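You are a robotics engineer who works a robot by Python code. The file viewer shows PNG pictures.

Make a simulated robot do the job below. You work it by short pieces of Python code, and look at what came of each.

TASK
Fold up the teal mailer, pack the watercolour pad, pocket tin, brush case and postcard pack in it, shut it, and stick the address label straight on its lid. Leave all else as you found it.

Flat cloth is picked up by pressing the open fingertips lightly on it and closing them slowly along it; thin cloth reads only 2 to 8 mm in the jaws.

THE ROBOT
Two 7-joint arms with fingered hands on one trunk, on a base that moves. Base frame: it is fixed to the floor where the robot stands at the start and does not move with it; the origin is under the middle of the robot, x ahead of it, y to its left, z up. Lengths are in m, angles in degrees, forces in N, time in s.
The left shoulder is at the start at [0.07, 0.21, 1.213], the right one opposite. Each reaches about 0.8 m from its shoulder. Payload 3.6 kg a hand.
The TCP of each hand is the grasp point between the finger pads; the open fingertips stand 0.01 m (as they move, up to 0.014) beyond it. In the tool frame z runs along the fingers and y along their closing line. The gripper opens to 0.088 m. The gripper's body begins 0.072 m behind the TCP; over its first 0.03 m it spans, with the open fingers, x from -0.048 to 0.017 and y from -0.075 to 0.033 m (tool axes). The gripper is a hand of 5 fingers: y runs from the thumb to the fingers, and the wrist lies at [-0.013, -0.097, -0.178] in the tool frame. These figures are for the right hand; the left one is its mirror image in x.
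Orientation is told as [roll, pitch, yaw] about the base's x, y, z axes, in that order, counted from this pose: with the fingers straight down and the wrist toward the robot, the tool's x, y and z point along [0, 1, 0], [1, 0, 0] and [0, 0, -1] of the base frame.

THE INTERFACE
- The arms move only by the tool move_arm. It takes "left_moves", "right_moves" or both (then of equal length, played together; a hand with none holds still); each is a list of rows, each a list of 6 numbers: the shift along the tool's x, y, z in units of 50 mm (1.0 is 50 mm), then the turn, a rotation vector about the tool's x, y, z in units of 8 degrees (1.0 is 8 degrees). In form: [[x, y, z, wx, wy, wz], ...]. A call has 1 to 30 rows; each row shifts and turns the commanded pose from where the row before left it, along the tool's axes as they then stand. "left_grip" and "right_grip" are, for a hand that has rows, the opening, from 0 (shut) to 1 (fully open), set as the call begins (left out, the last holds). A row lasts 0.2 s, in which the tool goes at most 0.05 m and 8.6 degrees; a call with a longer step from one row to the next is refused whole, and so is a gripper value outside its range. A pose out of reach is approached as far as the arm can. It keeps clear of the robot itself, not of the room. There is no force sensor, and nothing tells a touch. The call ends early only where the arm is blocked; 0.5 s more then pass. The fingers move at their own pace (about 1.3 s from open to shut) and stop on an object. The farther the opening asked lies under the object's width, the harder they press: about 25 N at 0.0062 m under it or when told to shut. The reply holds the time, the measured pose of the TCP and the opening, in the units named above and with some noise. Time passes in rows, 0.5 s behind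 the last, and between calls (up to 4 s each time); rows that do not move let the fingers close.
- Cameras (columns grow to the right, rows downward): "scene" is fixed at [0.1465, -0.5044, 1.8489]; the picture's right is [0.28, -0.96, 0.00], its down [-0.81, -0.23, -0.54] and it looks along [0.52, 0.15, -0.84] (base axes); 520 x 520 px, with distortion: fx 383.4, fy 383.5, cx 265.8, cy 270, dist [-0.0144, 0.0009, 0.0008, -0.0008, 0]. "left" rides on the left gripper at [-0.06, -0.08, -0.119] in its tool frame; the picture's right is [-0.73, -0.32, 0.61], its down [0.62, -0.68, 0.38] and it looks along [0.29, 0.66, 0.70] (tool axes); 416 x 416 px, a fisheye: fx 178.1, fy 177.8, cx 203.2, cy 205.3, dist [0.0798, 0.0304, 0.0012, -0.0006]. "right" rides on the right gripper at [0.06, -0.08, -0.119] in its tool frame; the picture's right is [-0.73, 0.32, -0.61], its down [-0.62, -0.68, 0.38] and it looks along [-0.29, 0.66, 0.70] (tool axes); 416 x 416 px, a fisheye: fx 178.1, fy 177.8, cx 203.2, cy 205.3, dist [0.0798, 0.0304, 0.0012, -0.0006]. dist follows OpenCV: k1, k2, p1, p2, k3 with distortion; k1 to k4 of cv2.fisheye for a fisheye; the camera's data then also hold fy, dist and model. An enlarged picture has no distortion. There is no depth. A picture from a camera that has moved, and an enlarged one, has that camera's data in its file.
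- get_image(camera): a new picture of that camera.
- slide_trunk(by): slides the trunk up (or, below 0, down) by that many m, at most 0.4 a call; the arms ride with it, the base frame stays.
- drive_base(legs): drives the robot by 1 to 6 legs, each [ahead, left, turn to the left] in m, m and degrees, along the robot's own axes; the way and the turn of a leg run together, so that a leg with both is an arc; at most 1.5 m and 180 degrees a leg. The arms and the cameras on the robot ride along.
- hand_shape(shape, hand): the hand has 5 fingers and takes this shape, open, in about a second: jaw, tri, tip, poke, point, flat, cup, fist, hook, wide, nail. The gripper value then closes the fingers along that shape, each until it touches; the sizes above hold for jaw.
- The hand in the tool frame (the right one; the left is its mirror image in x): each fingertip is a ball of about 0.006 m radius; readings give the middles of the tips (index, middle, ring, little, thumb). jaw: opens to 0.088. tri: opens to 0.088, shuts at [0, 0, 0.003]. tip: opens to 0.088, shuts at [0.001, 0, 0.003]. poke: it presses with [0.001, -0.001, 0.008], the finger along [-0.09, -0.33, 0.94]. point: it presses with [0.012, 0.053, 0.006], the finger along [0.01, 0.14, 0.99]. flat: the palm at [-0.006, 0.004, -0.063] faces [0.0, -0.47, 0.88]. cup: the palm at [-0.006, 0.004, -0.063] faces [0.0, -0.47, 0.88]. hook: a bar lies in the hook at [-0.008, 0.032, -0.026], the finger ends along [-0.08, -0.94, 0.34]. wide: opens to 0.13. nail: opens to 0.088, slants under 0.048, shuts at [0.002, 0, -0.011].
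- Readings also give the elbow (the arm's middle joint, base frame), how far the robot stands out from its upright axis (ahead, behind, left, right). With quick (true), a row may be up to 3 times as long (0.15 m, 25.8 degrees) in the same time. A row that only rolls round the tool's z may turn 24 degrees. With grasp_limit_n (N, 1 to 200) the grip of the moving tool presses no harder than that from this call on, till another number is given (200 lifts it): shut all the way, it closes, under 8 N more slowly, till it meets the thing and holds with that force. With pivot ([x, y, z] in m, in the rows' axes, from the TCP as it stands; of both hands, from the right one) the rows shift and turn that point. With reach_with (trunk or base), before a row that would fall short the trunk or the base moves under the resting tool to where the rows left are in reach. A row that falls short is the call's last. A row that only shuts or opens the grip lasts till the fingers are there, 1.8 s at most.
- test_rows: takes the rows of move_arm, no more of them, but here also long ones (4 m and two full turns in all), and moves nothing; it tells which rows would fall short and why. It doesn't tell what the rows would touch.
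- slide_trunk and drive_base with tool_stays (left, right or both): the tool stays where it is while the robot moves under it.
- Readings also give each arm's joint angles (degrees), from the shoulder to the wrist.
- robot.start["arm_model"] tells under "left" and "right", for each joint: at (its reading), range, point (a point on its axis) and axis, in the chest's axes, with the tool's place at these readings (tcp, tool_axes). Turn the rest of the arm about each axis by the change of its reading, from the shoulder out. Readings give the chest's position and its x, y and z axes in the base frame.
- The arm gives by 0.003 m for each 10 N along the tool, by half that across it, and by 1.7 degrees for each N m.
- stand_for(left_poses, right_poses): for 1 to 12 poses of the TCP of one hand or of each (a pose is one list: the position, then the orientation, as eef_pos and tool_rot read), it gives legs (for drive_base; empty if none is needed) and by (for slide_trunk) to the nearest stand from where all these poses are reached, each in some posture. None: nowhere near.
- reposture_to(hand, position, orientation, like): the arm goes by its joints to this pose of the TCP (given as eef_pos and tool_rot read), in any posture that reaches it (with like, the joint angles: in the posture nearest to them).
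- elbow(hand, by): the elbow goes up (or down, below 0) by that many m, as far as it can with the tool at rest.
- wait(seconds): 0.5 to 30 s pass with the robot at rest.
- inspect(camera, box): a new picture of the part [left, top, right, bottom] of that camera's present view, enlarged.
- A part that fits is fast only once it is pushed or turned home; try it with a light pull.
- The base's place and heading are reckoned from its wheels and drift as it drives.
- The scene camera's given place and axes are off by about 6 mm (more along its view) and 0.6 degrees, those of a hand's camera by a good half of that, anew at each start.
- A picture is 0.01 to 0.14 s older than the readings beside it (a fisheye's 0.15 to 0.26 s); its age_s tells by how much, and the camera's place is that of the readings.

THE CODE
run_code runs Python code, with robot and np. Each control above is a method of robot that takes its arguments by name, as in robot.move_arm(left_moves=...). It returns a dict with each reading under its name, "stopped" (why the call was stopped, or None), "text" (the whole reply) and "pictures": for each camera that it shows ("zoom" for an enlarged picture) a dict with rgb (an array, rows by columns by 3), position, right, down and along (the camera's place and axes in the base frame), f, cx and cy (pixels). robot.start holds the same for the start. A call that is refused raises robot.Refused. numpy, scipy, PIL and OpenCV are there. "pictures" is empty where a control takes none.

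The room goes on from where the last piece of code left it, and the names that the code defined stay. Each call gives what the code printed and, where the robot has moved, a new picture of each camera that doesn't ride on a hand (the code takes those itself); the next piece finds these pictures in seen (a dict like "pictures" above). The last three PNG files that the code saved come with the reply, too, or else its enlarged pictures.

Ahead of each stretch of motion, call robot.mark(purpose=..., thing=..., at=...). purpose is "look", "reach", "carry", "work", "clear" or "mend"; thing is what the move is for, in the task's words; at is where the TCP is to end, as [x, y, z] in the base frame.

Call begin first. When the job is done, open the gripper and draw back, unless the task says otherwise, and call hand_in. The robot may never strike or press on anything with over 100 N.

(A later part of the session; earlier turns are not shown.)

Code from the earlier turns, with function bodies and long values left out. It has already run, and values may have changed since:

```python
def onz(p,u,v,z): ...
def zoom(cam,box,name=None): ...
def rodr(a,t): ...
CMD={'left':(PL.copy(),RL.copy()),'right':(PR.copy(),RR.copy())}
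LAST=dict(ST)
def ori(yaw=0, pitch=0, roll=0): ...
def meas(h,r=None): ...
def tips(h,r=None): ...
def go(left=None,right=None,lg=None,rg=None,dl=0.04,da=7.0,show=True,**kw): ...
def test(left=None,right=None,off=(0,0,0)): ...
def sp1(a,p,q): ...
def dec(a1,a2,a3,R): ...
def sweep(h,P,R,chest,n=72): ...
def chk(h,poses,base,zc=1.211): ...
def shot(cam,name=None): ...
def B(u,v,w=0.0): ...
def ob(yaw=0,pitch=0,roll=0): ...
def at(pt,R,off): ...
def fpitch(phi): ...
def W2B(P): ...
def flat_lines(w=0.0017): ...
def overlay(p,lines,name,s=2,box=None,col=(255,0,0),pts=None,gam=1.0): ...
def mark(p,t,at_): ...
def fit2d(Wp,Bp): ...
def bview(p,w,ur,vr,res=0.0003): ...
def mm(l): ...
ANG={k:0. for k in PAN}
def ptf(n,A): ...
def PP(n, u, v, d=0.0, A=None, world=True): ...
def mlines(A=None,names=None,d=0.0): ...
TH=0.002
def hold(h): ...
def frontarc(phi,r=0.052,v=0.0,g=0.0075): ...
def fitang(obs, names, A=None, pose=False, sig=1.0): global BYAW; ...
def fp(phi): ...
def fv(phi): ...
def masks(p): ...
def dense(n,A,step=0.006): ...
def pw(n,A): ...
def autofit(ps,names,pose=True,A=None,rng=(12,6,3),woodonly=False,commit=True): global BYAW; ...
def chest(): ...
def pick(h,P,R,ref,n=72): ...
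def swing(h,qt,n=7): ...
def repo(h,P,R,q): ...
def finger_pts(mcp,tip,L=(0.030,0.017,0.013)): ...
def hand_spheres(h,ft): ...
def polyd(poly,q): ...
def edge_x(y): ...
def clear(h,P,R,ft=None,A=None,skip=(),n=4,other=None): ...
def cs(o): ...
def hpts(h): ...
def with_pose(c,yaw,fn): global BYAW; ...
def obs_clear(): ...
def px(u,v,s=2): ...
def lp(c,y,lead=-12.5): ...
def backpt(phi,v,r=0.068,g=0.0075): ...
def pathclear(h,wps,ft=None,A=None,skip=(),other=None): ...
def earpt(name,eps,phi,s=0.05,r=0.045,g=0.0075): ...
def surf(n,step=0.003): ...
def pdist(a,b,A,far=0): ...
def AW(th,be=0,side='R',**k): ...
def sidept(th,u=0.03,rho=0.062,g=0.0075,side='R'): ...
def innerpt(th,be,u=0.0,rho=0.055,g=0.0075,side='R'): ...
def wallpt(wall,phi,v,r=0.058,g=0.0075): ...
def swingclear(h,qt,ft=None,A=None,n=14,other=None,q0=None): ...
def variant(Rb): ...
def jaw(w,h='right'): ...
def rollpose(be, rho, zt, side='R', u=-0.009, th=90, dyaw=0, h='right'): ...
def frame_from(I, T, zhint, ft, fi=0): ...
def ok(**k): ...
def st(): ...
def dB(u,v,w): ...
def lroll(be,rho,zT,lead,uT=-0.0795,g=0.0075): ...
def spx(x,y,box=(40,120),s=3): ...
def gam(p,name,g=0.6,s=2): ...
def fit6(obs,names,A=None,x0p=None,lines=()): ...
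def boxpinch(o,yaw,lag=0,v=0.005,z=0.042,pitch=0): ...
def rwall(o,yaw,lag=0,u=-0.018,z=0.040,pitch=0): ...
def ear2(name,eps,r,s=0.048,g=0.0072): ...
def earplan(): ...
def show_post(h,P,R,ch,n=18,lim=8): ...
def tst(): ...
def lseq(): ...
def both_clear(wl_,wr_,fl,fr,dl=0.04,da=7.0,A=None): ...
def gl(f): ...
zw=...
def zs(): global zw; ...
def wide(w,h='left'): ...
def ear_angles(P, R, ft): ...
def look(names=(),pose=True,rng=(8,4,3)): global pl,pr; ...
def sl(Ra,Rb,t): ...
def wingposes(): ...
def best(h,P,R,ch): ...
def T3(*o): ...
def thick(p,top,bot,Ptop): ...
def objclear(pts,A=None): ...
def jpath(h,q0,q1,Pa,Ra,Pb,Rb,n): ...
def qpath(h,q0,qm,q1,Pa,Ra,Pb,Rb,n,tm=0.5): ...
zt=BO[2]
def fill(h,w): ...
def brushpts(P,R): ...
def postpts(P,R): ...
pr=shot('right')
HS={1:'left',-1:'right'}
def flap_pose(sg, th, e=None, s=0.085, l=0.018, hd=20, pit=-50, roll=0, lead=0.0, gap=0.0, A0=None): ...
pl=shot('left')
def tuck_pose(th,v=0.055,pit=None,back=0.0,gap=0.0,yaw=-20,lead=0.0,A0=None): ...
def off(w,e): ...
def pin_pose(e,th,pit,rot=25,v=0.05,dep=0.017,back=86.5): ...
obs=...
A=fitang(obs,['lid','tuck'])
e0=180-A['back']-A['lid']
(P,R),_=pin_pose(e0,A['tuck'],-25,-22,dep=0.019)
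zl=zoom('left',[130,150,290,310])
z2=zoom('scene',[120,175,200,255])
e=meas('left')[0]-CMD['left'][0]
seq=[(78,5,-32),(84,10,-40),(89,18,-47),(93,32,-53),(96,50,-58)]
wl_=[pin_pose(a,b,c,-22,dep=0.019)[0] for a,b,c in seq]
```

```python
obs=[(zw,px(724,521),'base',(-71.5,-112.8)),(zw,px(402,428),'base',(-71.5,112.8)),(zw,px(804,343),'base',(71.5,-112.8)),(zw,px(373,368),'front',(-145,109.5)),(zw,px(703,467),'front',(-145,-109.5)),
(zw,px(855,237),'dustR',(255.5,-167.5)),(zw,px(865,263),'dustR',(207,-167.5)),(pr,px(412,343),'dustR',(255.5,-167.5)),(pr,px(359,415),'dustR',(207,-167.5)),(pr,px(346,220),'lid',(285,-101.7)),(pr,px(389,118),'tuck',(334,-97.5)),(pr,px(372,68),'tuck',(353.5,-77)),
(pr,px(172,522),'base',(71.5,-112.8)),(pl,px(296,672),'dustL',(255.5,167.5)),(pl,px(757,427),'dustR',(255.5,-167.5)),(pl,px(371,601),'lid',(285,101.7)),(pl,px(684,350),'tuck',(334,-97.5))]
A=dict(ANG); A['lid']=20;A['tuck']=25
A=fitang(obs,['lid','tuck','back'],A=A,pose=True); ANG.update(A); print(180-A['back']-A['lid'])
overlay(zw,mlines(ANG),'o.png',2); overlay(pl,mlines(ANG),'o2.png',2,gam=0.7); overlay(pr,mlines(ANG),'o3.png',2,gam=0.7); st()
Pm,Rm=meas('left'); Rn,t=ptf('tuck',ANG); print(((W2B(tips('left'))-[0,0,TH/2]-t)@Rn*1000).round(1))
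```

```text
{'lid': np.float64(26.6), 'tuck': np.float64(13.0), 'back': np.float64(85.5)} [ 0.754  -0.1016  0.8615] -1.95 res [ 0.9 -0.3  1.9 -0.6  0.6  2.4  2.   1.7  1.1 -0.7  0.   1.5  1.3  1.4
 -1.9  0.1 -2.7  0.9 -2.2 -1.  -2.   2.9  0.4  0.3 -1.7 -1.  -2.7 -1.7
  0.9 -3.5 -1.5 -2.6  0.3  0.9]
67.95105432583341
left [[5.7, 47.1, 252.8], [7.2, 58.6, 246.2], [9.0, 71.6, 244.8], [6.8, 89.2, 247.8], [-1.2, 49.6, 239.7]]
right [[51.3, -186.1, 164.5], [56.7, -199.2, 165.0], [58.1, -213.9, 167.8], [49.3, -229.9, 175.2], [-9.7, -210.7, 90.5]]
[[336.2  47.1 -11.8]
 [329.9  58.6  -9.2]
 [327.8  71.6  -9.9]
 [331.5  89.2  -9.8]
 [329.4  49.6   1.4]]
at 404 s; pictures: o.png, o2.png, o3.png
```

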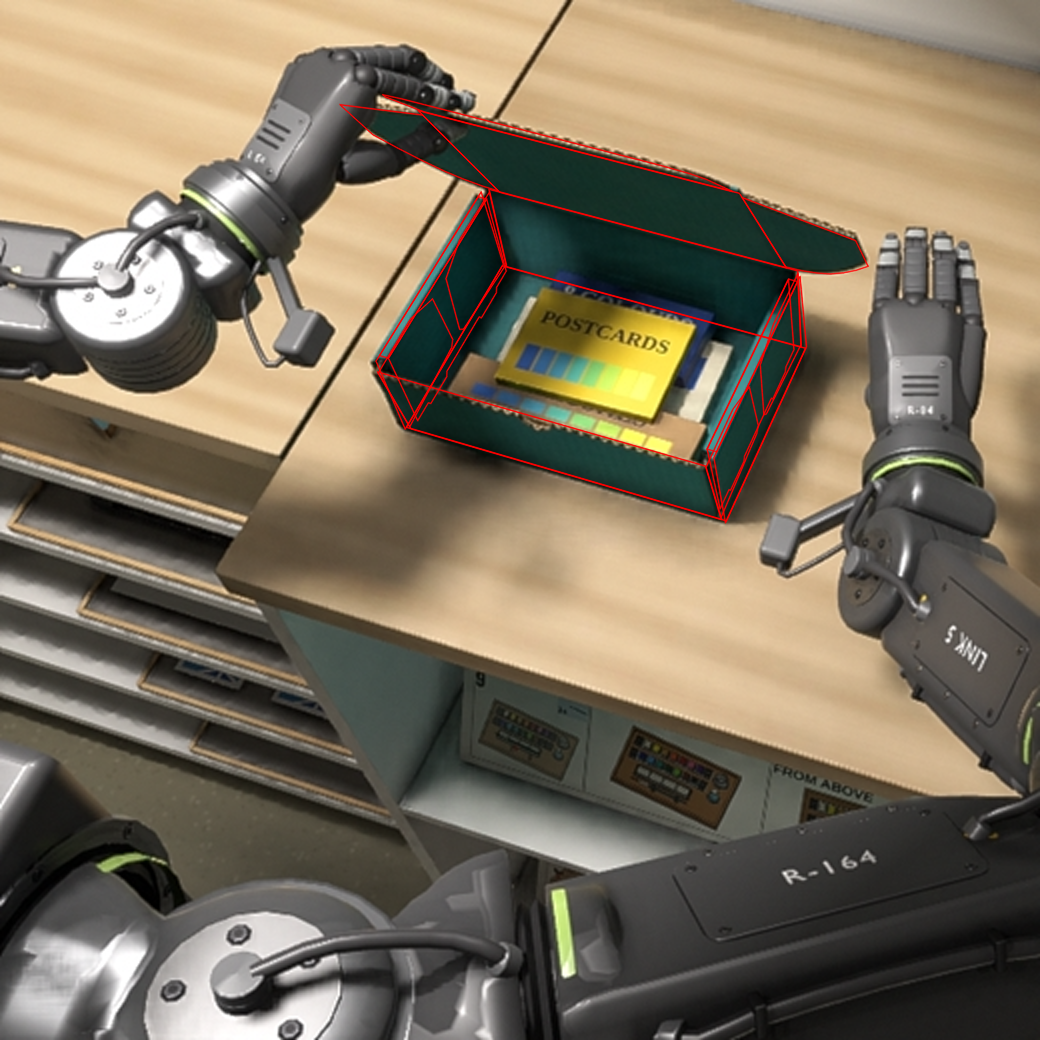

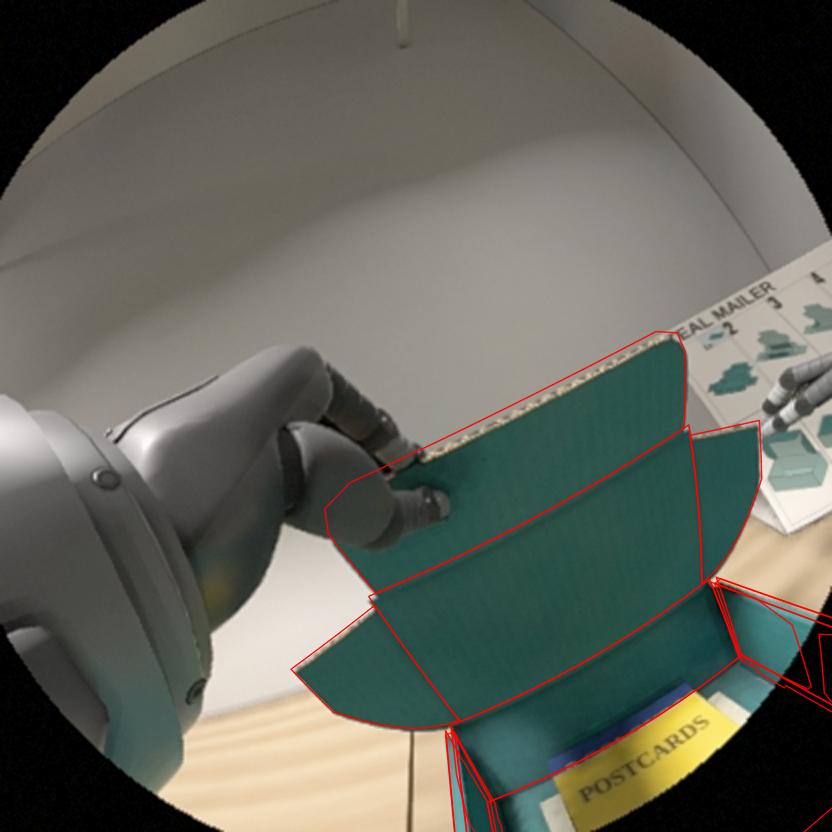

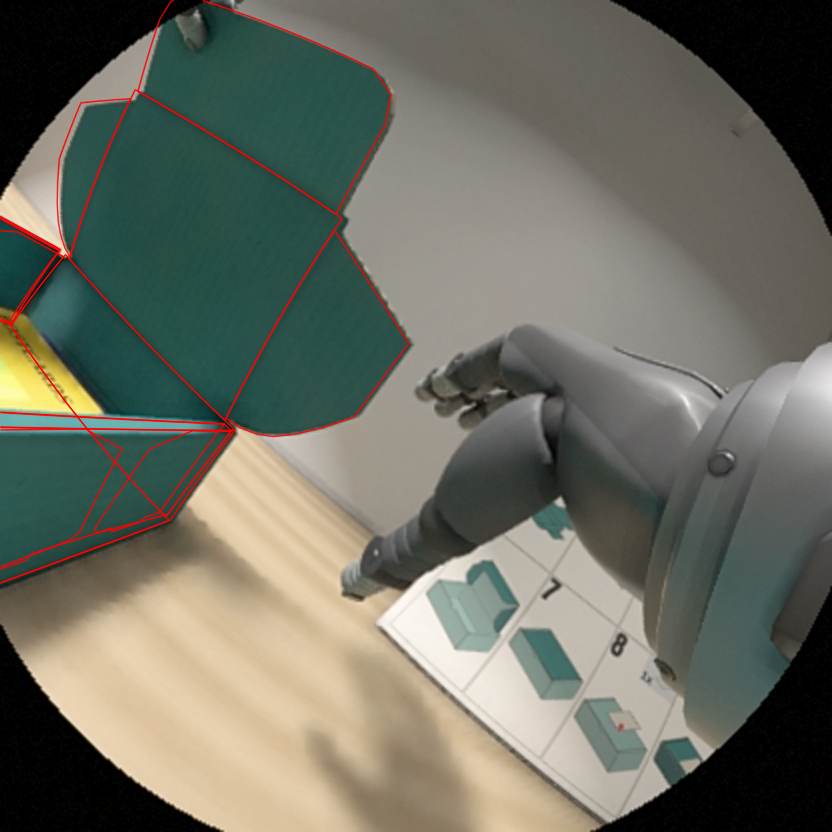

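```python
ch=chest(); er=meas('right')[0]-CMD['right'][0]; el=meas('left')[0]-CMD['left'][0]; print(er,el)
Rh=ob(6,-15,0); fr=jaw(0.082)
def hookp(u,w,v=-0.035): return at(B(u,v,w),Rh,fr[0])
for u in (-0.060,-0.064,-0.068): print(u,cs(clear('right',*hookp(u,0.056),fr,other=meas('left'))))
print(best('right',*hookp(-0.064,0.056),ch))
wr_=[at(B(-0.02,-0.16,0.15),ob(14,-38,0),fr[0]),at(B(-0.05,-0.08,0.115),ob(8,-20,0),fr[0]),hookp(-0.055,0.09)+(0.03,),hookp(-0.058,0.06)+(0.02,),hookp(-0.065,0.056)+(0.01,)]
print(pathclear('right',wr_,fr,other=meas('left')),pathclear('right',wr_[:-1],fr,other=meas('left')),ok(right=wr_))
def pin_pose(e,th,pit,rot=-22,v=0.051,dep=0.024,back=85.5):
    A=dict(ANG); A['back']=back; A['lid']=(180-back)-e; A['tuck']=th
    R=ori(-3.9,pit,0)@rodr(np.array([0,1.,0]),np.radians(rot))
    return at(PP('tuck',0.3535-dep,v,0,A),R,[0.001,-0.004,0.003]),A
print(pin_pose(68,13,-57.5)[0][0]-meas('left')[0])
seq=[(76,14,-57),(84,17,-56),(90,26,-56),(95,42,-58),(99,60,-63),(103,80,-68),(108,104,-75)]
wl_=[pin_pose(*s)[0] for s in seq]; print(ok(left=off(wl_,el)))
for s in seq:
    (P,R),A=pin_pose(*s); print(s,np.round(P,3),cs(clear('left',P,R,A=A,n=3,skip=('idx6','mid6','ring6','lit6','idx5','mid5','ring5','lit5','th4','th3'),other=hookp(-0.065,0.056)+(fr,))))
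```

```text
[-0.0029  0.0011  0.0054] [0.0014 0.003  0.0007]
-0.06 front/idx3:6 innerR/lit6:23 stripR/lit5:23 feR/lit6:26
-0.064 front/idx3:3 innerR/lit6:23 stripR/lit5:23 feR/lit6:26
-0.068 front/idx3:-1 innerR/lit6:23 stripR/lit5:23 feR/lit6:26
mg 17 [-3, 0, -19, 117, -13, -64, 14] e[ 0.24 -0.25  0.96]
front/idx3:2 at 23/24 dustR/idx6:8 at 1/23 True
[-0.0021 -0.0004 -0.0042]
True
(76, 14, -57) [ 0.778 -0.051  1.116] tuck/lit4:-2 lid/th2:45 dustL/lit4:58
(84, 17, -56) [ 0.801 -0.052  1.121] tuck/mid3:-3 lid/th2:44 dustL/lit4:58
(90, 26, -56) [ 0.813 -0.052  1.121] tuck/lit4:-2 lid/th2:45 dustL/lit4:58
(95, 42, -58) [ 0.818 -0.052  1.116] tuck/lit4:-0 lid/ring4:46 dustL/lit4:56
(99, 60, -63) [ 0.819 -0.053  1.107] tuck/ring4:1 lid/ring4:45 dustL/lit4:54
(103, 80, -68) [ 0.822 -0.053  1.094] tuck/ring4:2 lid/ring4:44 dustL/lit4:51
(108, 104, -75) [ 0.829 -0.053  1.077] tuck/ring4:3 sideL/wrist:38 stripL/wrist:40
at 404 s; pictures: scene
```

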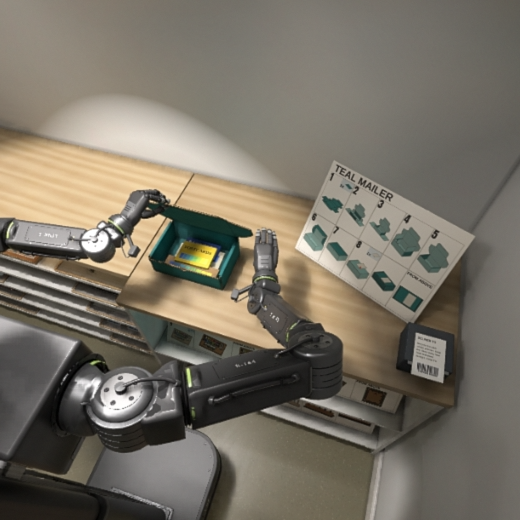

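```python
wr_=[at(B(0.005,-0.185,0.158),ob(16,-44,0),fr[0]),at(B(-0.03,-0.14,0.14),ob(12,-32,0),fr[0]),at(B(-0.05,-0.075,0.112),ob(8,-20,0),fr[0]),hookp(-0.053,0.088)+(0.03,),hookp(-0.056,0.06)+(0.02,),hookp(-0.063,0.056)+(0.01,)]
print(pathclear('right',wr_[:-1],fr,other=meas('left')))
if ok(right=off(wr_,er)):
    mark('reach','mailer front wall',wr_[-1][0])
    go(right=off(wr_,er)); st()
    look(None); zr=zoom('right',[100,120,280,300]); overlay(zr,mlines(ANG),'o3.png',2,pts=tips('right'),gam=0.7)
```

```text
front/idx3:11 at 24/25
right pos [ 0.6466 -0.1439  0.9076] rpy [0.1, -15.2, 4.1] err mm [-1.5 -0.2  5.5] deg [ 0.1 -0.2  0.1] w 0.0831 q [76.5, 35.7, -118.6, 116.6, 4.8, -71.5, 109.2]
t 407.0 stopped None chest [0.1632, -0.0528, 1.2698] base [0.1589, -0.0532, -0.1]
left [[5.5, 46.4, 250.2], [7.7, 58.4, 245.7], [9.3, 72.0, 244.4], [7.3, 89.0, 247.3], [-1.0, 50.7, 239.5]]
right [[-55.6, -36.5, 59.0], [-56.2, -49.7, 55.1], [-55.8, -64.2, 59.4], [-61.1, -77.2, 73.2], [-154.0, -50.6, 32.1]]
at 407 s; pictures: scene, o.png, o2.png, o3.png
```

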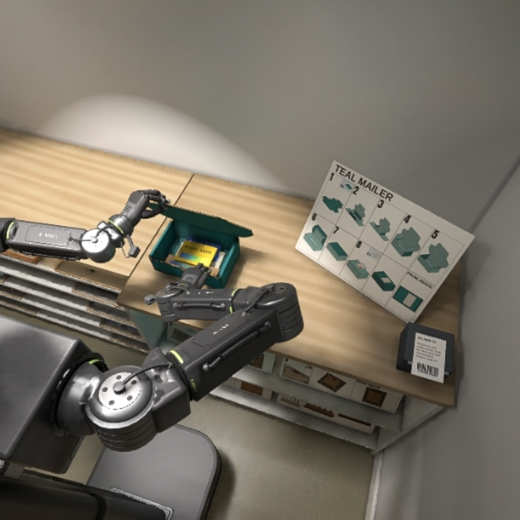

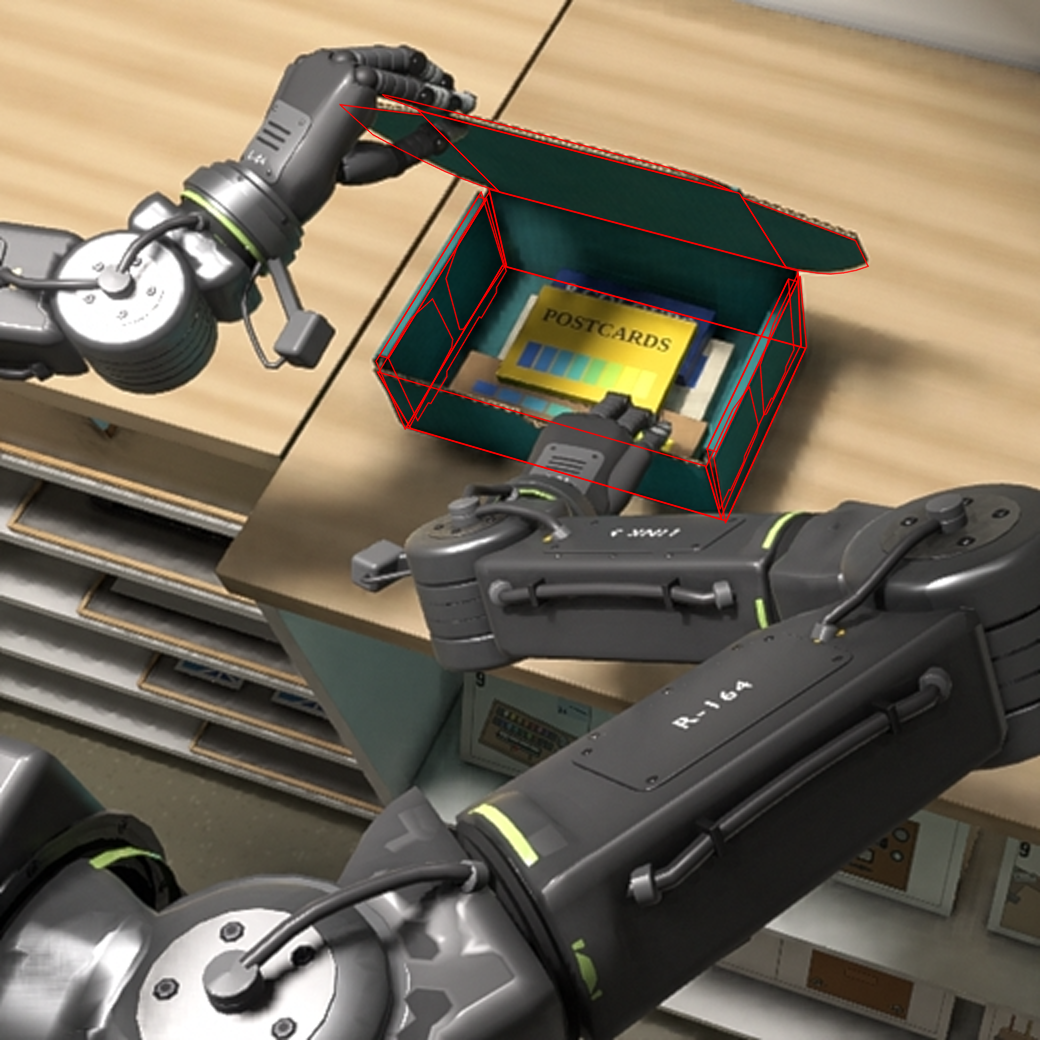

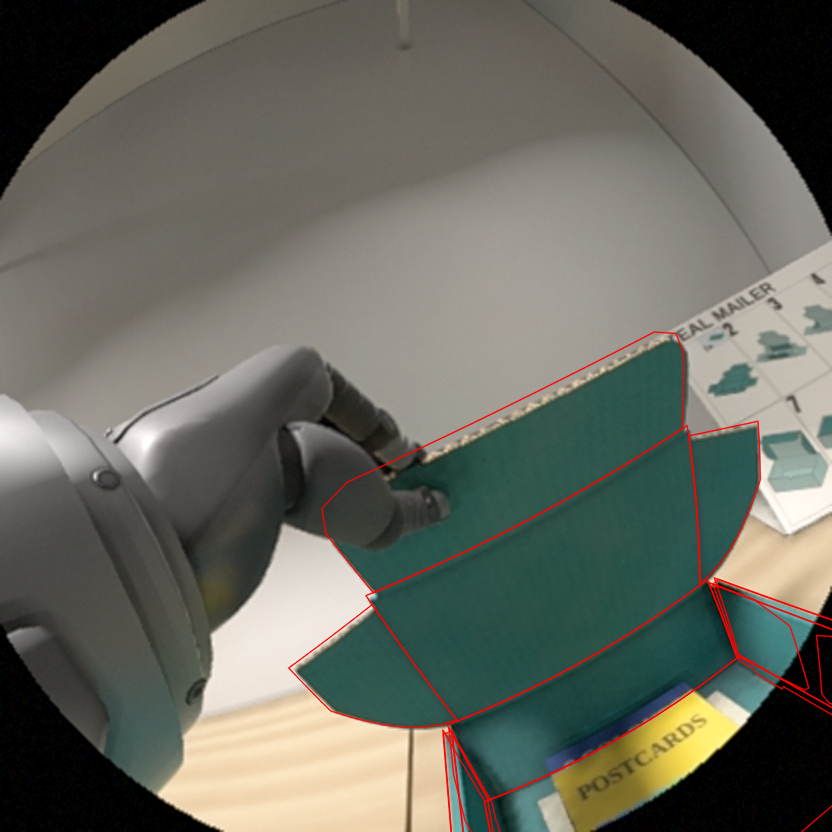

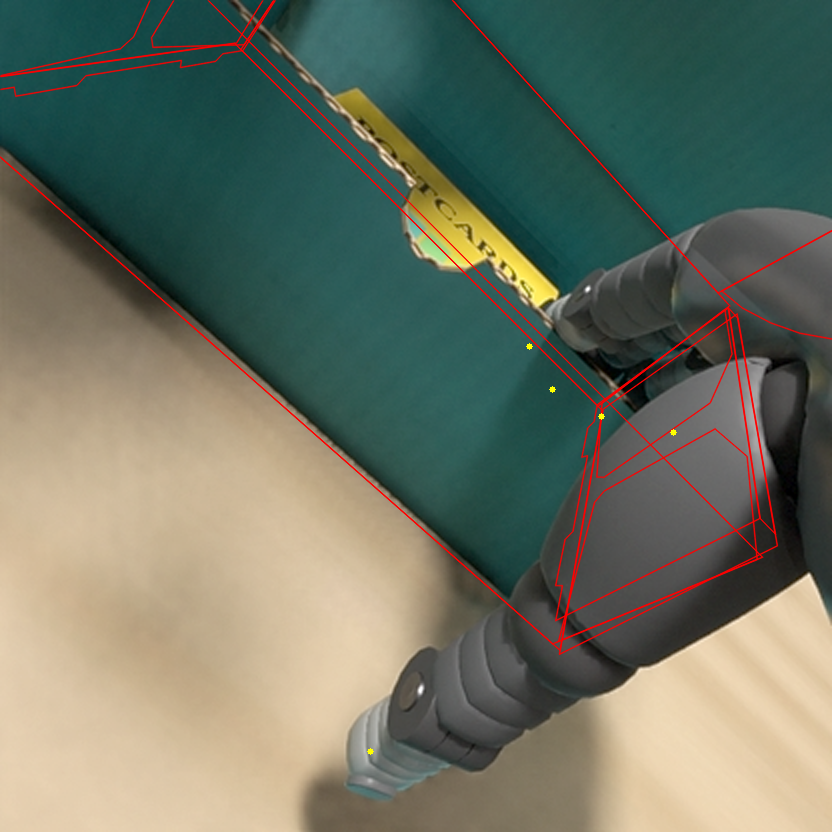

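```python
el=meas('left')[0]-CMD['left'][0]
print(pin_pose(68,13,-57.5,dep=0.020)[0][0]-meas('left')[0])
seq=[(72,13,-57),(78,14,-56),(84,18,-55),(90,27,-56),(95,42,-58),(99,60,-63)]
wl_=[pin_pose(*s,dep=0.020)[0] for s in seq]
mark('work','mailer tuck flap',pin_pose(108,104,-75,dep=0.02)[0][0])
go(left=off(wl_,el),right=[(CMD['right'][0]+dB(-0.008,0,0),None)],dl=0.015,da=4.5); st()
ANG.update(pin_pose(*seq[-1])[1]); look(None)
```

```text
[-0.0049 -0.0001 -0.0004]
left pos [ 0.8146 -0.0542  1.1114] rpy [-22.5, -62.8, -3.7] err mm [0.4 1.  2. ] deg [-0.2  0.2 -0.2] w 0.0 q [68.2, 30.2, -91.4, 93.6, -45.7, -49.1, 125.8]
right pos [ 0.6366 -0.1428  0.9078] rpy [0.1, -15.2, 4.2] err mm [-3.6  0.6  5.7] deg [ 0.1 -0.2  0.2] w 0.083 q [76.3, 36.0, -118.6, 118.3, 4.5, -72.9, 109.1]
t 409.5 stopped None chest [0.1617, -0.0533, 1.2681] base [0.1589, -0.0532, -0.1]
left [[60.8, 42.1, 251.8], [66.4, 56.1, 247.7], [68.6, 71.2, 247.1], [65.4, 85.9, 249.4], [56.1, 47.7, 241.7]]
right [[-68.8, -35.1, 56.8], [-66.3, -48.9, 55.3], [-65.8, -63.3, 59.6], [-71.1, -76.4, 73.4], [-164.0, -49.9, 32.3]]
at 409 s; pictures: scene, o.png, o2.png, o3.png
```

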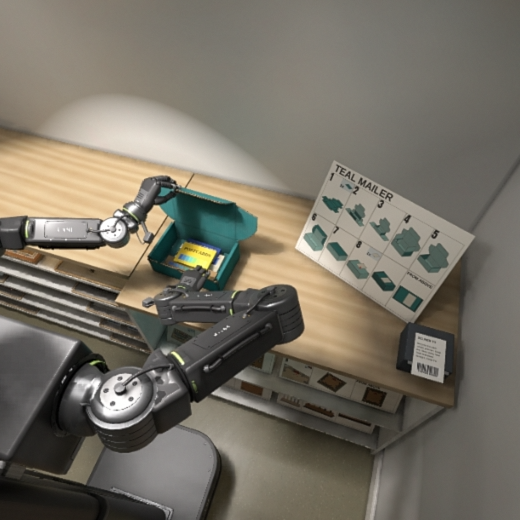

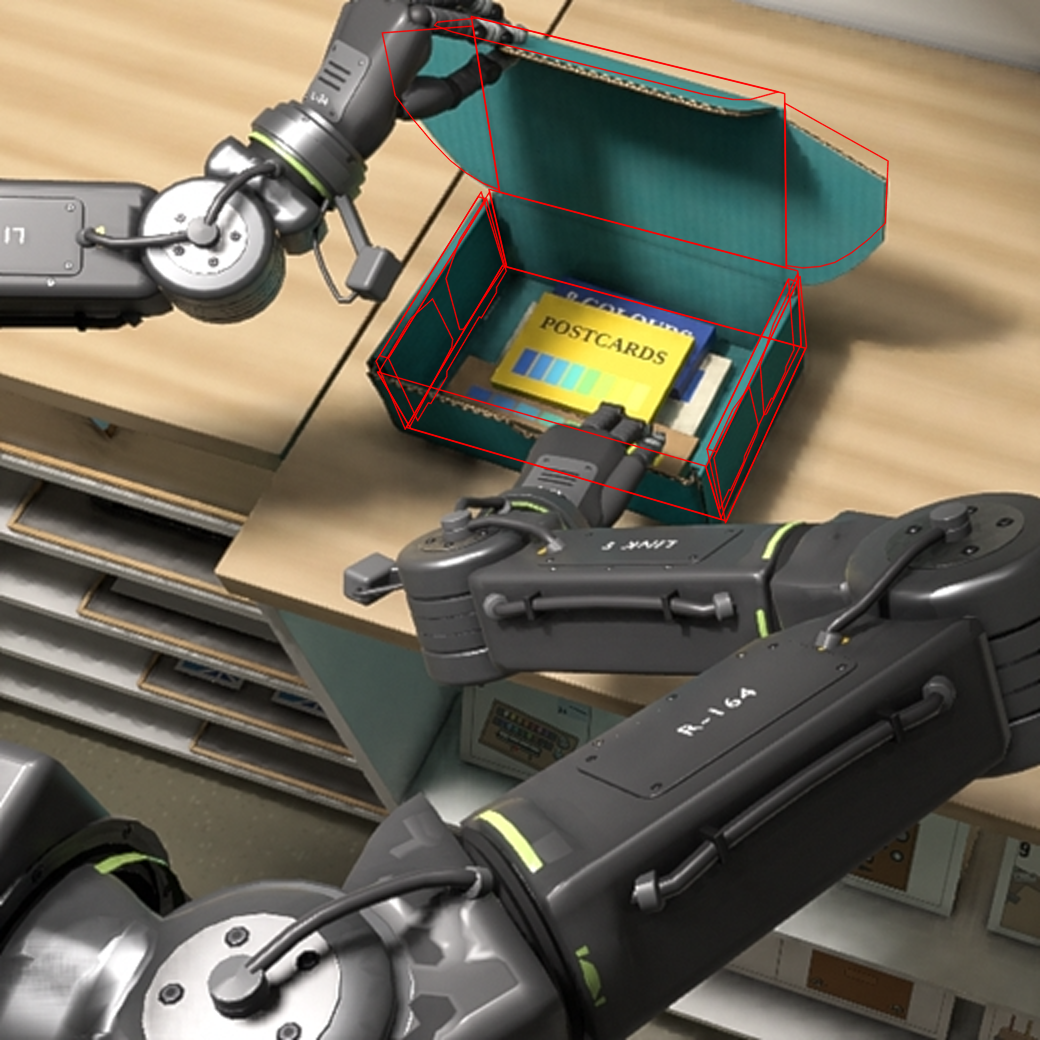

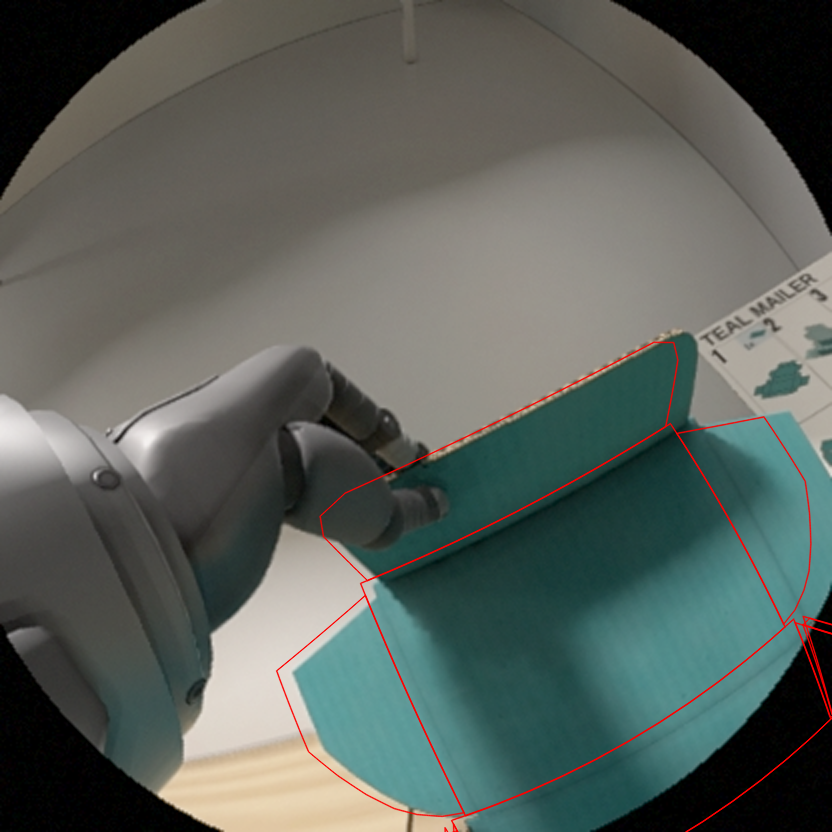

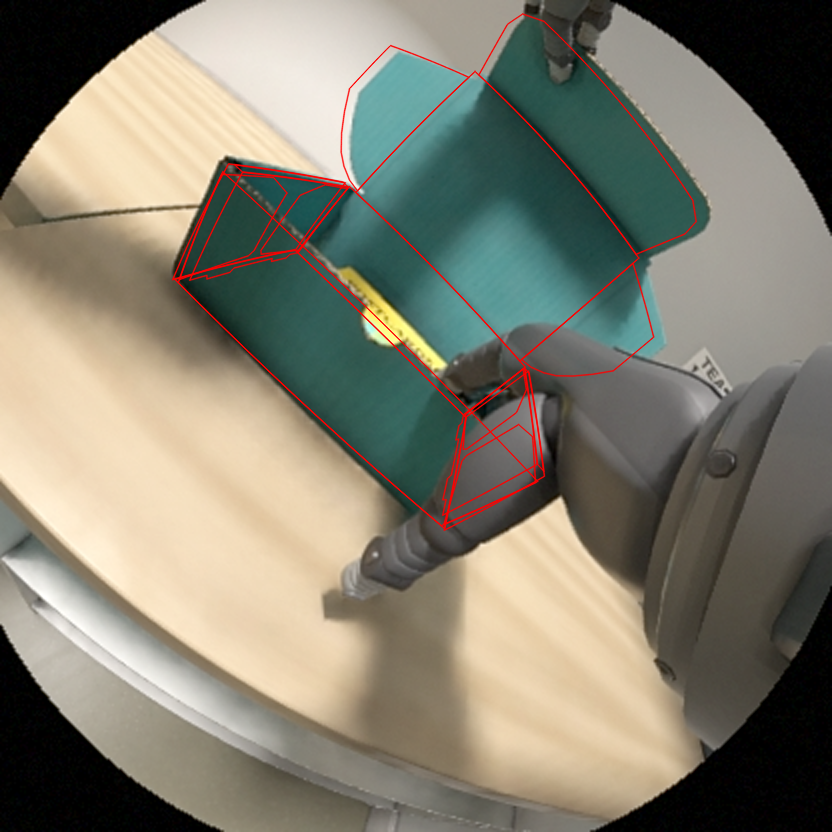

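```python
obs=[(zw,px(398,430),'base',(-71.5,112.8)),(zw,px(803,362),'base',(71.5,-112.8)),(zw,px(367,371),'front',(-145,109.5)),(zw,px(690,481),'front',(-145,-109.5)),
(zw,px(886,180),'dustR',(255.5,-167.5)),(zw,px(884,243),'dustR',(207,-167.5)),(zw,px(783,108),'lid',(285,-101.7)),(pr,px(174,276),'base',(-71.5,112.8)),(pr,px(397,52),'dustL',(255.5,167.5)),(pr,px(665,345),'dustR',(255.5,-167.5)),
(pl,px(293,673),'dustL',(255.5,167.5)),(pl,px(790,411),'dustR',(255.5,-167.5)),(pl,px(697,345),'tuck',(334,-97.5)),(pr,px(704,230),'tuck',(334,-97.5))]
A=fitang(obs,['lid','tuck'],pose=True); ANG.update(A); e_now=180-A['back']-A['lid']; print(e_now)
d0=meas('left')[0]-pin_pose(e_now,A['tuck'],-62.8,dep=0.02)[0][0]; print(d0)
el=meas('left')[0]-CMD['left'][0]
seq=[(104,80,-68),(107,94,-72),(109,106,-76)]
wl_=[pin_pose(*s,dep=0.020)[0] for s in seq]; wl_=off(wl_,el-d0)
print([np.round(w[0]-CMD['left'][0],4) for w in wl_])
if ok(left=wl_):
    go(left=wl_,dl=0.012,da=4.5); st()
    ANG.update(pin_pose(*seq[-1])[1]); look(None)
```

```text
{'lid': np.float64(-4.1), 'tuck': np.float64(56.2)} [ 0.747  -0.1017  0.8615] -5.06 res [ 1.3 -1.8  0.5  1.2  2.   0.   0.3  0.   0.2  1.5 -0.4  0.6  0.9  1.6
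 -2.2 -0.4 -0.8 -1.2 -0.9  1.  -3.8 -3.2 -0.6 -2.2 -2.  -0.3 -3.6  3.2]
98.58239614332186
[ 0.0021  0.002  -0.0005]
[array([ 0.0039, -0.0004, -0.0157]), array([ 0.0075, -0.0007, -0.0265]), array([ 0.0106, -0.001 , -0.0365])]
left pos [ 0.8274 -0.0558  1.0758] rpy [-21.0, -76.3, -5.0] err mm [2.6 0.4 2.9] deg [ 0.2 -0.3 -0.1] w 0.0 q [61.5, 23.7, -92.8, 76.9, -73.9, -55.0, 144.2]
t 410.9 stopped None chest [0.1618, -0.0536, 1.2681] base [0.1589, -0.0532, -0.1]
left [[76.7, 47.5, 214.7], [83.5, 61.0, 214.8], [83.7, 74.8, 213.7], [80.4, 89.7, 215.3], [76.2, 52.0, 204.8]]
right [[-55.0, -39.4, 57.5], [-54.1, -52.8, 55.2], [-52.9, -67.2, 59.5], [-57.4, -80.6, 73.3], [-151.7, -59.1, 32.2]]
at 411 s; pictures: scene, o.png, o2.png, o3.png
```

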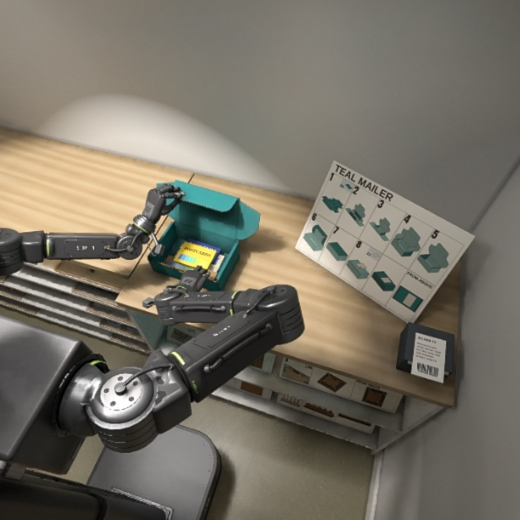

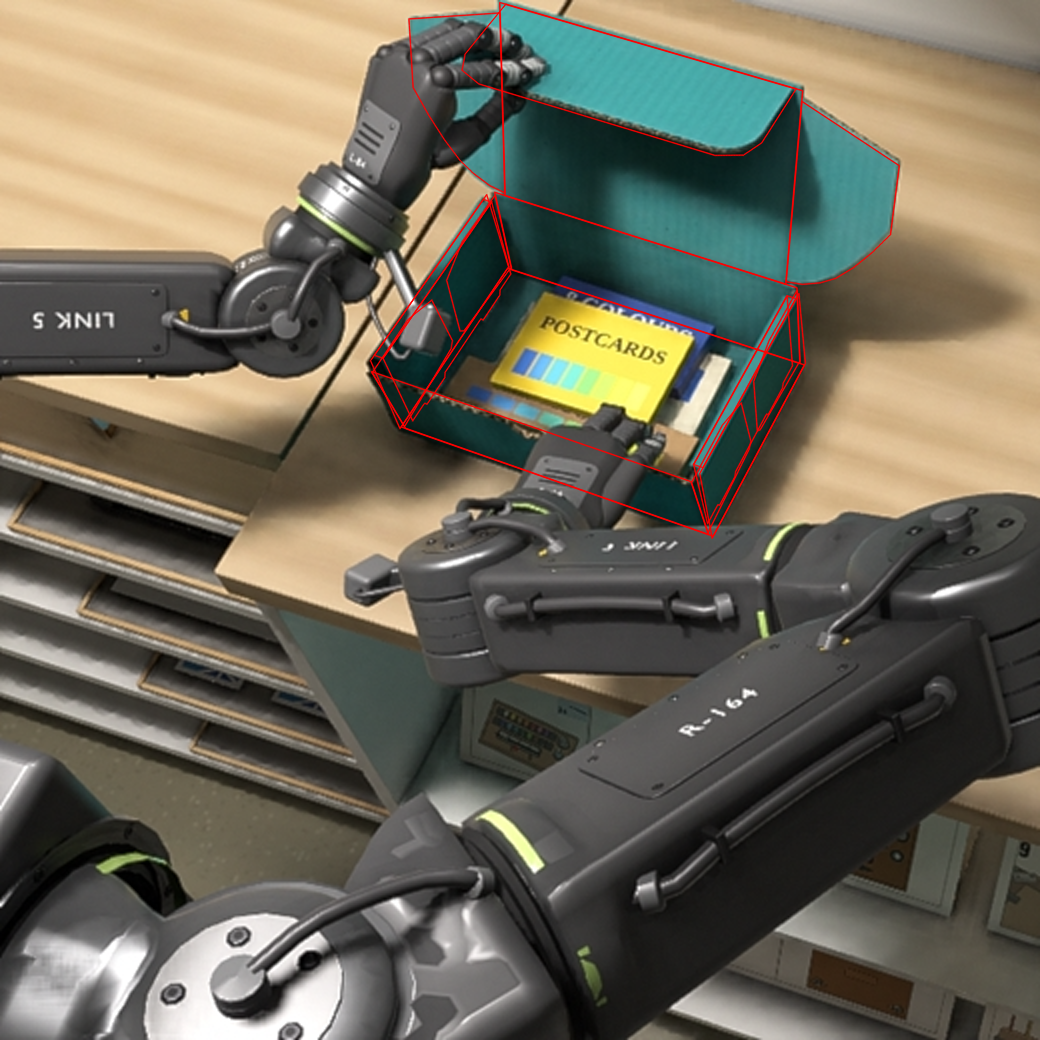

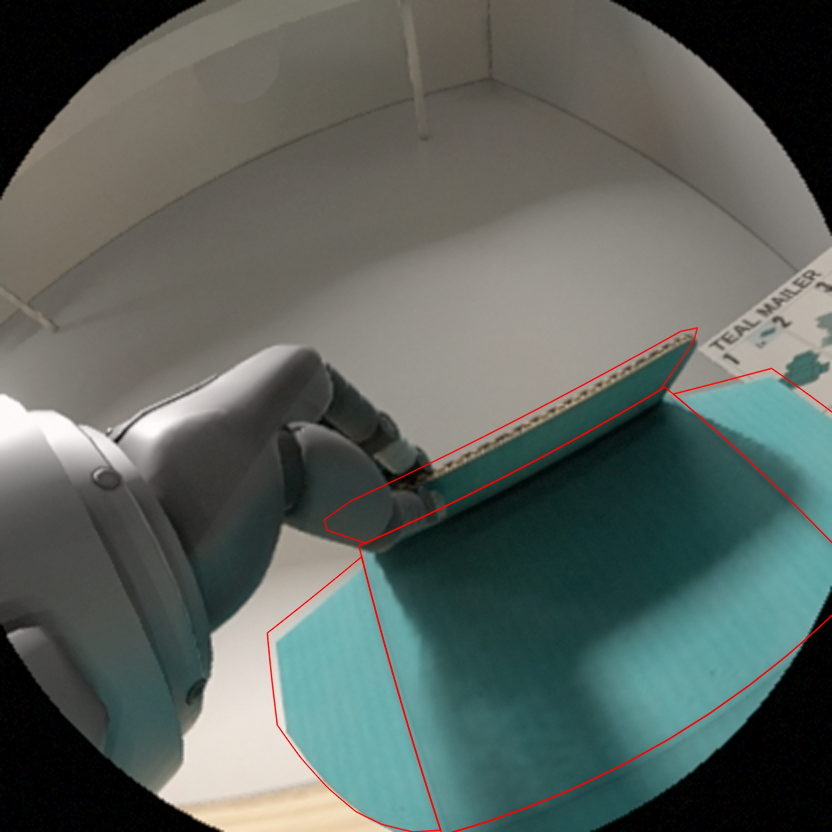

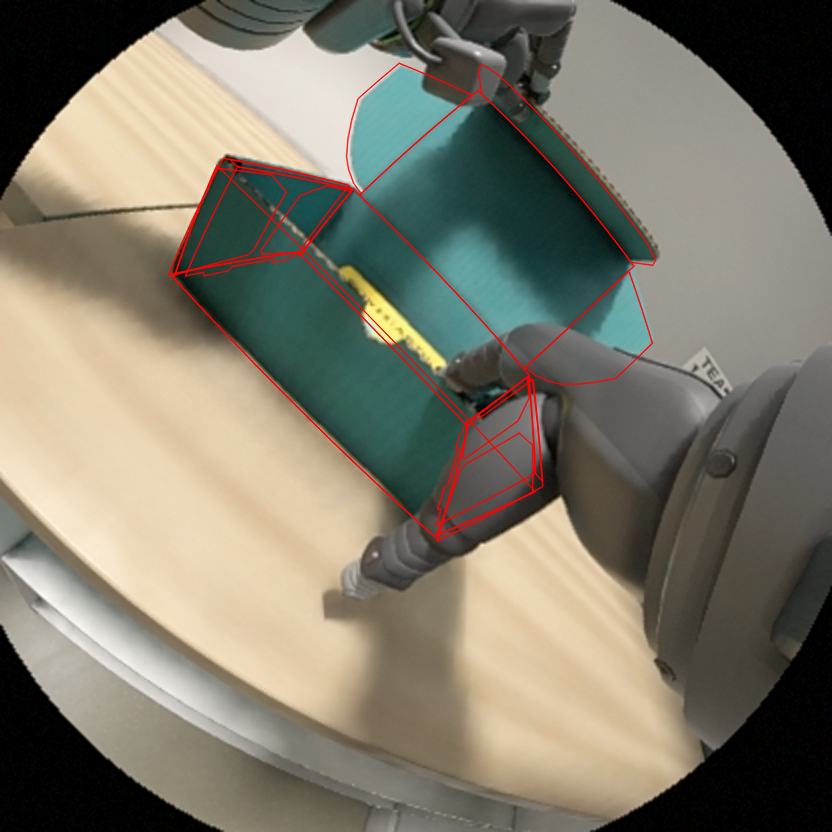

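```python
ch=chest(); er=meas('right')[0]-CMD['right'][0]; el=meas('left')[0]-CMD['left'][0]; print(er,el)
print(np.round(W2B(np.array([onz(zw,*px(*q),zt+0.0315) for q in ((543,294),(694,333),(651,423),(492,382))])),4))
def flap_pose(sg,th,e=93,s=0.082,l=0.018,hd=22,pit=-50,roll=0,lead=0.0,gap=0.0,ft=None):
    A=dict(ANG); n='dustL' if sg>0 else 'dustR'; A[n]=th; A['lid']=180-A['back']-e
    R=ob(-sg*hd,pit,roll); ft=jaw(0.088,HS[sg]) if ft is None else ft
    if th<=90-hd:
        E=PP(n,0.1465+s,sg*0.1675,0,A); h_=dB(np.cos(np.radians(hd)),-sg*np.sin(np.radians(hd)),0); n_=dB(-np.sin(np.radians(hd)),-sg*np.cos(np.radians(hd)),0)
        T=E+l*h_-(0.0072+gap)*n_
    else: T=PP(n,0.1465+s,sg*(0.1675-l),-(0.0072+gap),A)
    return at(T+dB(-lead,0,0),R,ft[0]),A
Ar=dict(ANG); Ar['lid']=180-85.5-94; Ar['tuck']=57
Ra=ob(25,0,0); Pa=B(0.0,-0.018,0.041); fa=jaw(0.035)
wr_=[(B(-0.090,-0.045,0.085),ob(8,-10,0),0.02),(B(-0.06,-0.035,0.115),ob(15,-4,0),0.02),(B(-0.012,-0.02,0.105),Ra,0.02),(B(0,-0.018,0.055),Ra,0.02),(Pa,Ra,0.008)]
(Pf,Rf),_=flap_pose(1,0,gap=0.014)
wl_=[(B(0.04,0.065,0.228),ob(-5,-68,-18),0.012),(B(0.012,0.12,0.225),ob(-12,-60,-10),0.025),(B(0.02,0.20,0.175),ob(-20,-52,0),0.03),(Pf,Rf,0.02)]
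print(ok(left=off(wl_,el),right=off(wr_,er)))
both_clear(wl_,wr_,jaw(0.088,'left'),fa,A=Ar)
print(pathclear('right',wr_[:2],jaw(0.083),A=Ar))
for th in (0,30,60,80,102):
    (P,R),A=flap_pose(1,th); A['tuck']=57; print(th,cs(clear('left',P,R,jaw(0.088,'left'),A,n=3,other=(Pa,Ra,fa))),'| R',cs(clear('right',Pa,Ra,fa,A,n=3)))
print(test(left=off(wl_+[flap_pose(1,t)[0] for t in (0,30,60,80,102)],el),right=off(wr_+[wr_[-1]]*4,er))[:200])
```

```text
[-0.0013 -0.0008  0.0056] [0.0026 0.0004 0.0029]
[[ 0.041   0.0622  0.0315]
 [ 0.0487 -0.0457  0.0315]
 [-0.0259 -0.0512  0.0315]
 [-0.0349  0.0584  0.0315]]
True
0 L tuck/mid0:-4  R front/idx6:-7 innerR/lit6:18
1 L tuck/mid1:2  R front/idx6:-1 stripR/lit6:21
2 L tuck/mid1:7  R front/idx6:9 stripR/lit6:31
3 L tuck/mid1:15  R front/th4:21 stripR/lit6:40
4 L tuck/idx5:15  R front/th4:22 stripR/lit6:50
5 L tuck/idx6:11  R front/th4:30 stripR/lit6:60
6 L tuck/idx6:16  R front/th4:29 stripR/lit6:62
7 L tuck/idx6:26  R front/th4:35 lid/lit2:58
8 L tuck/idx6:42  R lid/lit2:40 front/th4:46
9 L dustL/mid6:47  R lid/lit2:35 front/th2:40
10 L dustL/idx6:42  R lid/lit2:30 back/lit4:34
11 L dustL/idx6:23  R lid/lit2:25 back/lit3:26
12 L dustL/idx6:9  R lid/lit2:24 back/lit2:24
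13 L dustL/idx5:8  R back/lit2:24 lid/lit2:24
14 L dustL/idx3:12  R back/lit2:24 lid/lit2:24
front/idx3:15 at 0/7
0 dustL/idx3:-1 lid/idx6:61 sideL/cam:73 | R back/lit2:24 lid/lit2:24 base/mid6:30
30 dustL/idx3:-1 lid/idx6:51 sideL/th4:67 | R back/lit2:24 lid/lit2:24 base/mid6:30
60 dustL/idx3:-1 lid/idx6:42 stripL/th4:44 | R back/lit2:24 lid/lit2:24 base/mid6:30
80 dustL/idx6:-0 stripL/th4:27 sideL/th4:27 | R back/lit2:24 lid/lit2:24 base/mid6:30
102 dustL/idx6:-0 stripL/th4:9 sideL/th4:9 | R back/lit2:24 lid/lit2:24 base/mid6:30
every row is in reach
left fingertips at the last pose, as now bent (base frame): [[0.761, 0.011, 0.982], [0.769, 0.023, 0.982], [0.772, 0.036, 0.985], [0.771, 0.051, 0.991], [0.758, 0.019, 0.975]]
ri
at 411 s; pictures: scene
```

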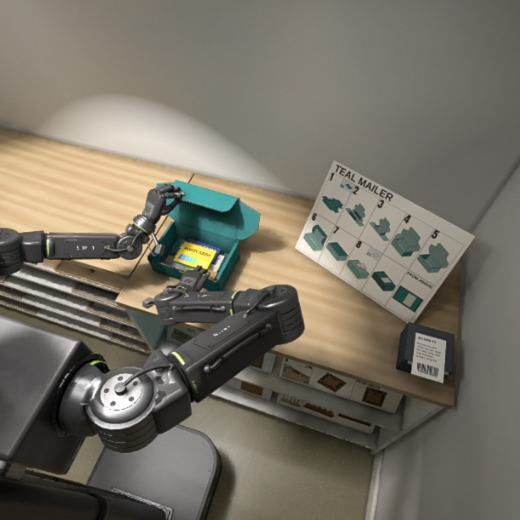

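```python
Pa=B(0.004,-0.014,0.036)
wr_=[(CMD['right'][0]+er+dB(0.006,0,0.006),CMD['right'][1]),(B(-0.074,-0.043,0.083),ob(8,-10,0),0.022),(B(-0.05,-0.033,0.112),ob(15,-4,0),0.02),(B(-0.012,-0.018,0.103),Ra,0.02),(B(0.004,-0.014,0.055),Ra,0.02),(Pa,Ra,0.007)]
wl_=[(B(0.04,0.065,0.226),ob(-5,-68,-18),0.011),(B(0.012,0.12,0.225),ob(-12,-60,-10),0.025),(B(0.02,0.208,0.175),ob(-20,-52,0),0.03),(Pf,Rf,0.02)]
print(pathclear('right',wr_[1:],fa,A=Ar) )
if ok(left=off(wl_,el),right=off(wr_,er)):
    mark('reach','mailer left dust flap',Pf)
    go(left=off(wl_,el),right=off(wr_,er),lg=0.088/0.13,rg=0.035/0.088); st()
    ANG.update(Ar); look(None)
```

```text
front/idx6:-2 at 0/17
left pos [0.8396 0.0932 0.9818] rpy [-0.5, -49.9, -26.7] err mm [0.5 5.5 1.8] deg [-0.2  0.2 -0. ] w 0.0876 q [63.1, 41.9, -94.0, 77.1, -75.4, -25.6, 152.9]
right pos [ 0.7495 -0.1139  0.905 ] rpy [0.0, -0.3, 19.9] err mm [-1.5  1.4 13.1] deg [ 0.1 -0.3 -0. ] w 0.0358 q [84.6, 24.5, -117.0, 84.7, 46.6, -38.2, 69.6]
t 414.7 stopped None chest [0.1622, -0.0519, 1.2683] base [0.1589, -0.0532, -0.1]
left [[103.8, 185.7, 156.4], [110.0, 198.4, 157.0], [114.5, 212.0, 158.8], [106.1, 228.7, 166.8], [45.4, 214.3, 80.9]]
right [[23.8, 2.7, 40.6], [28.7, -10.8, 40.7], [35.0, -22.4, 43.5], [42.1, -33.8, 53.7], [-18.0, -21.7, 41.6]]
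at 415 s; pictures: scene, o.png, o2.png, o3.png
```

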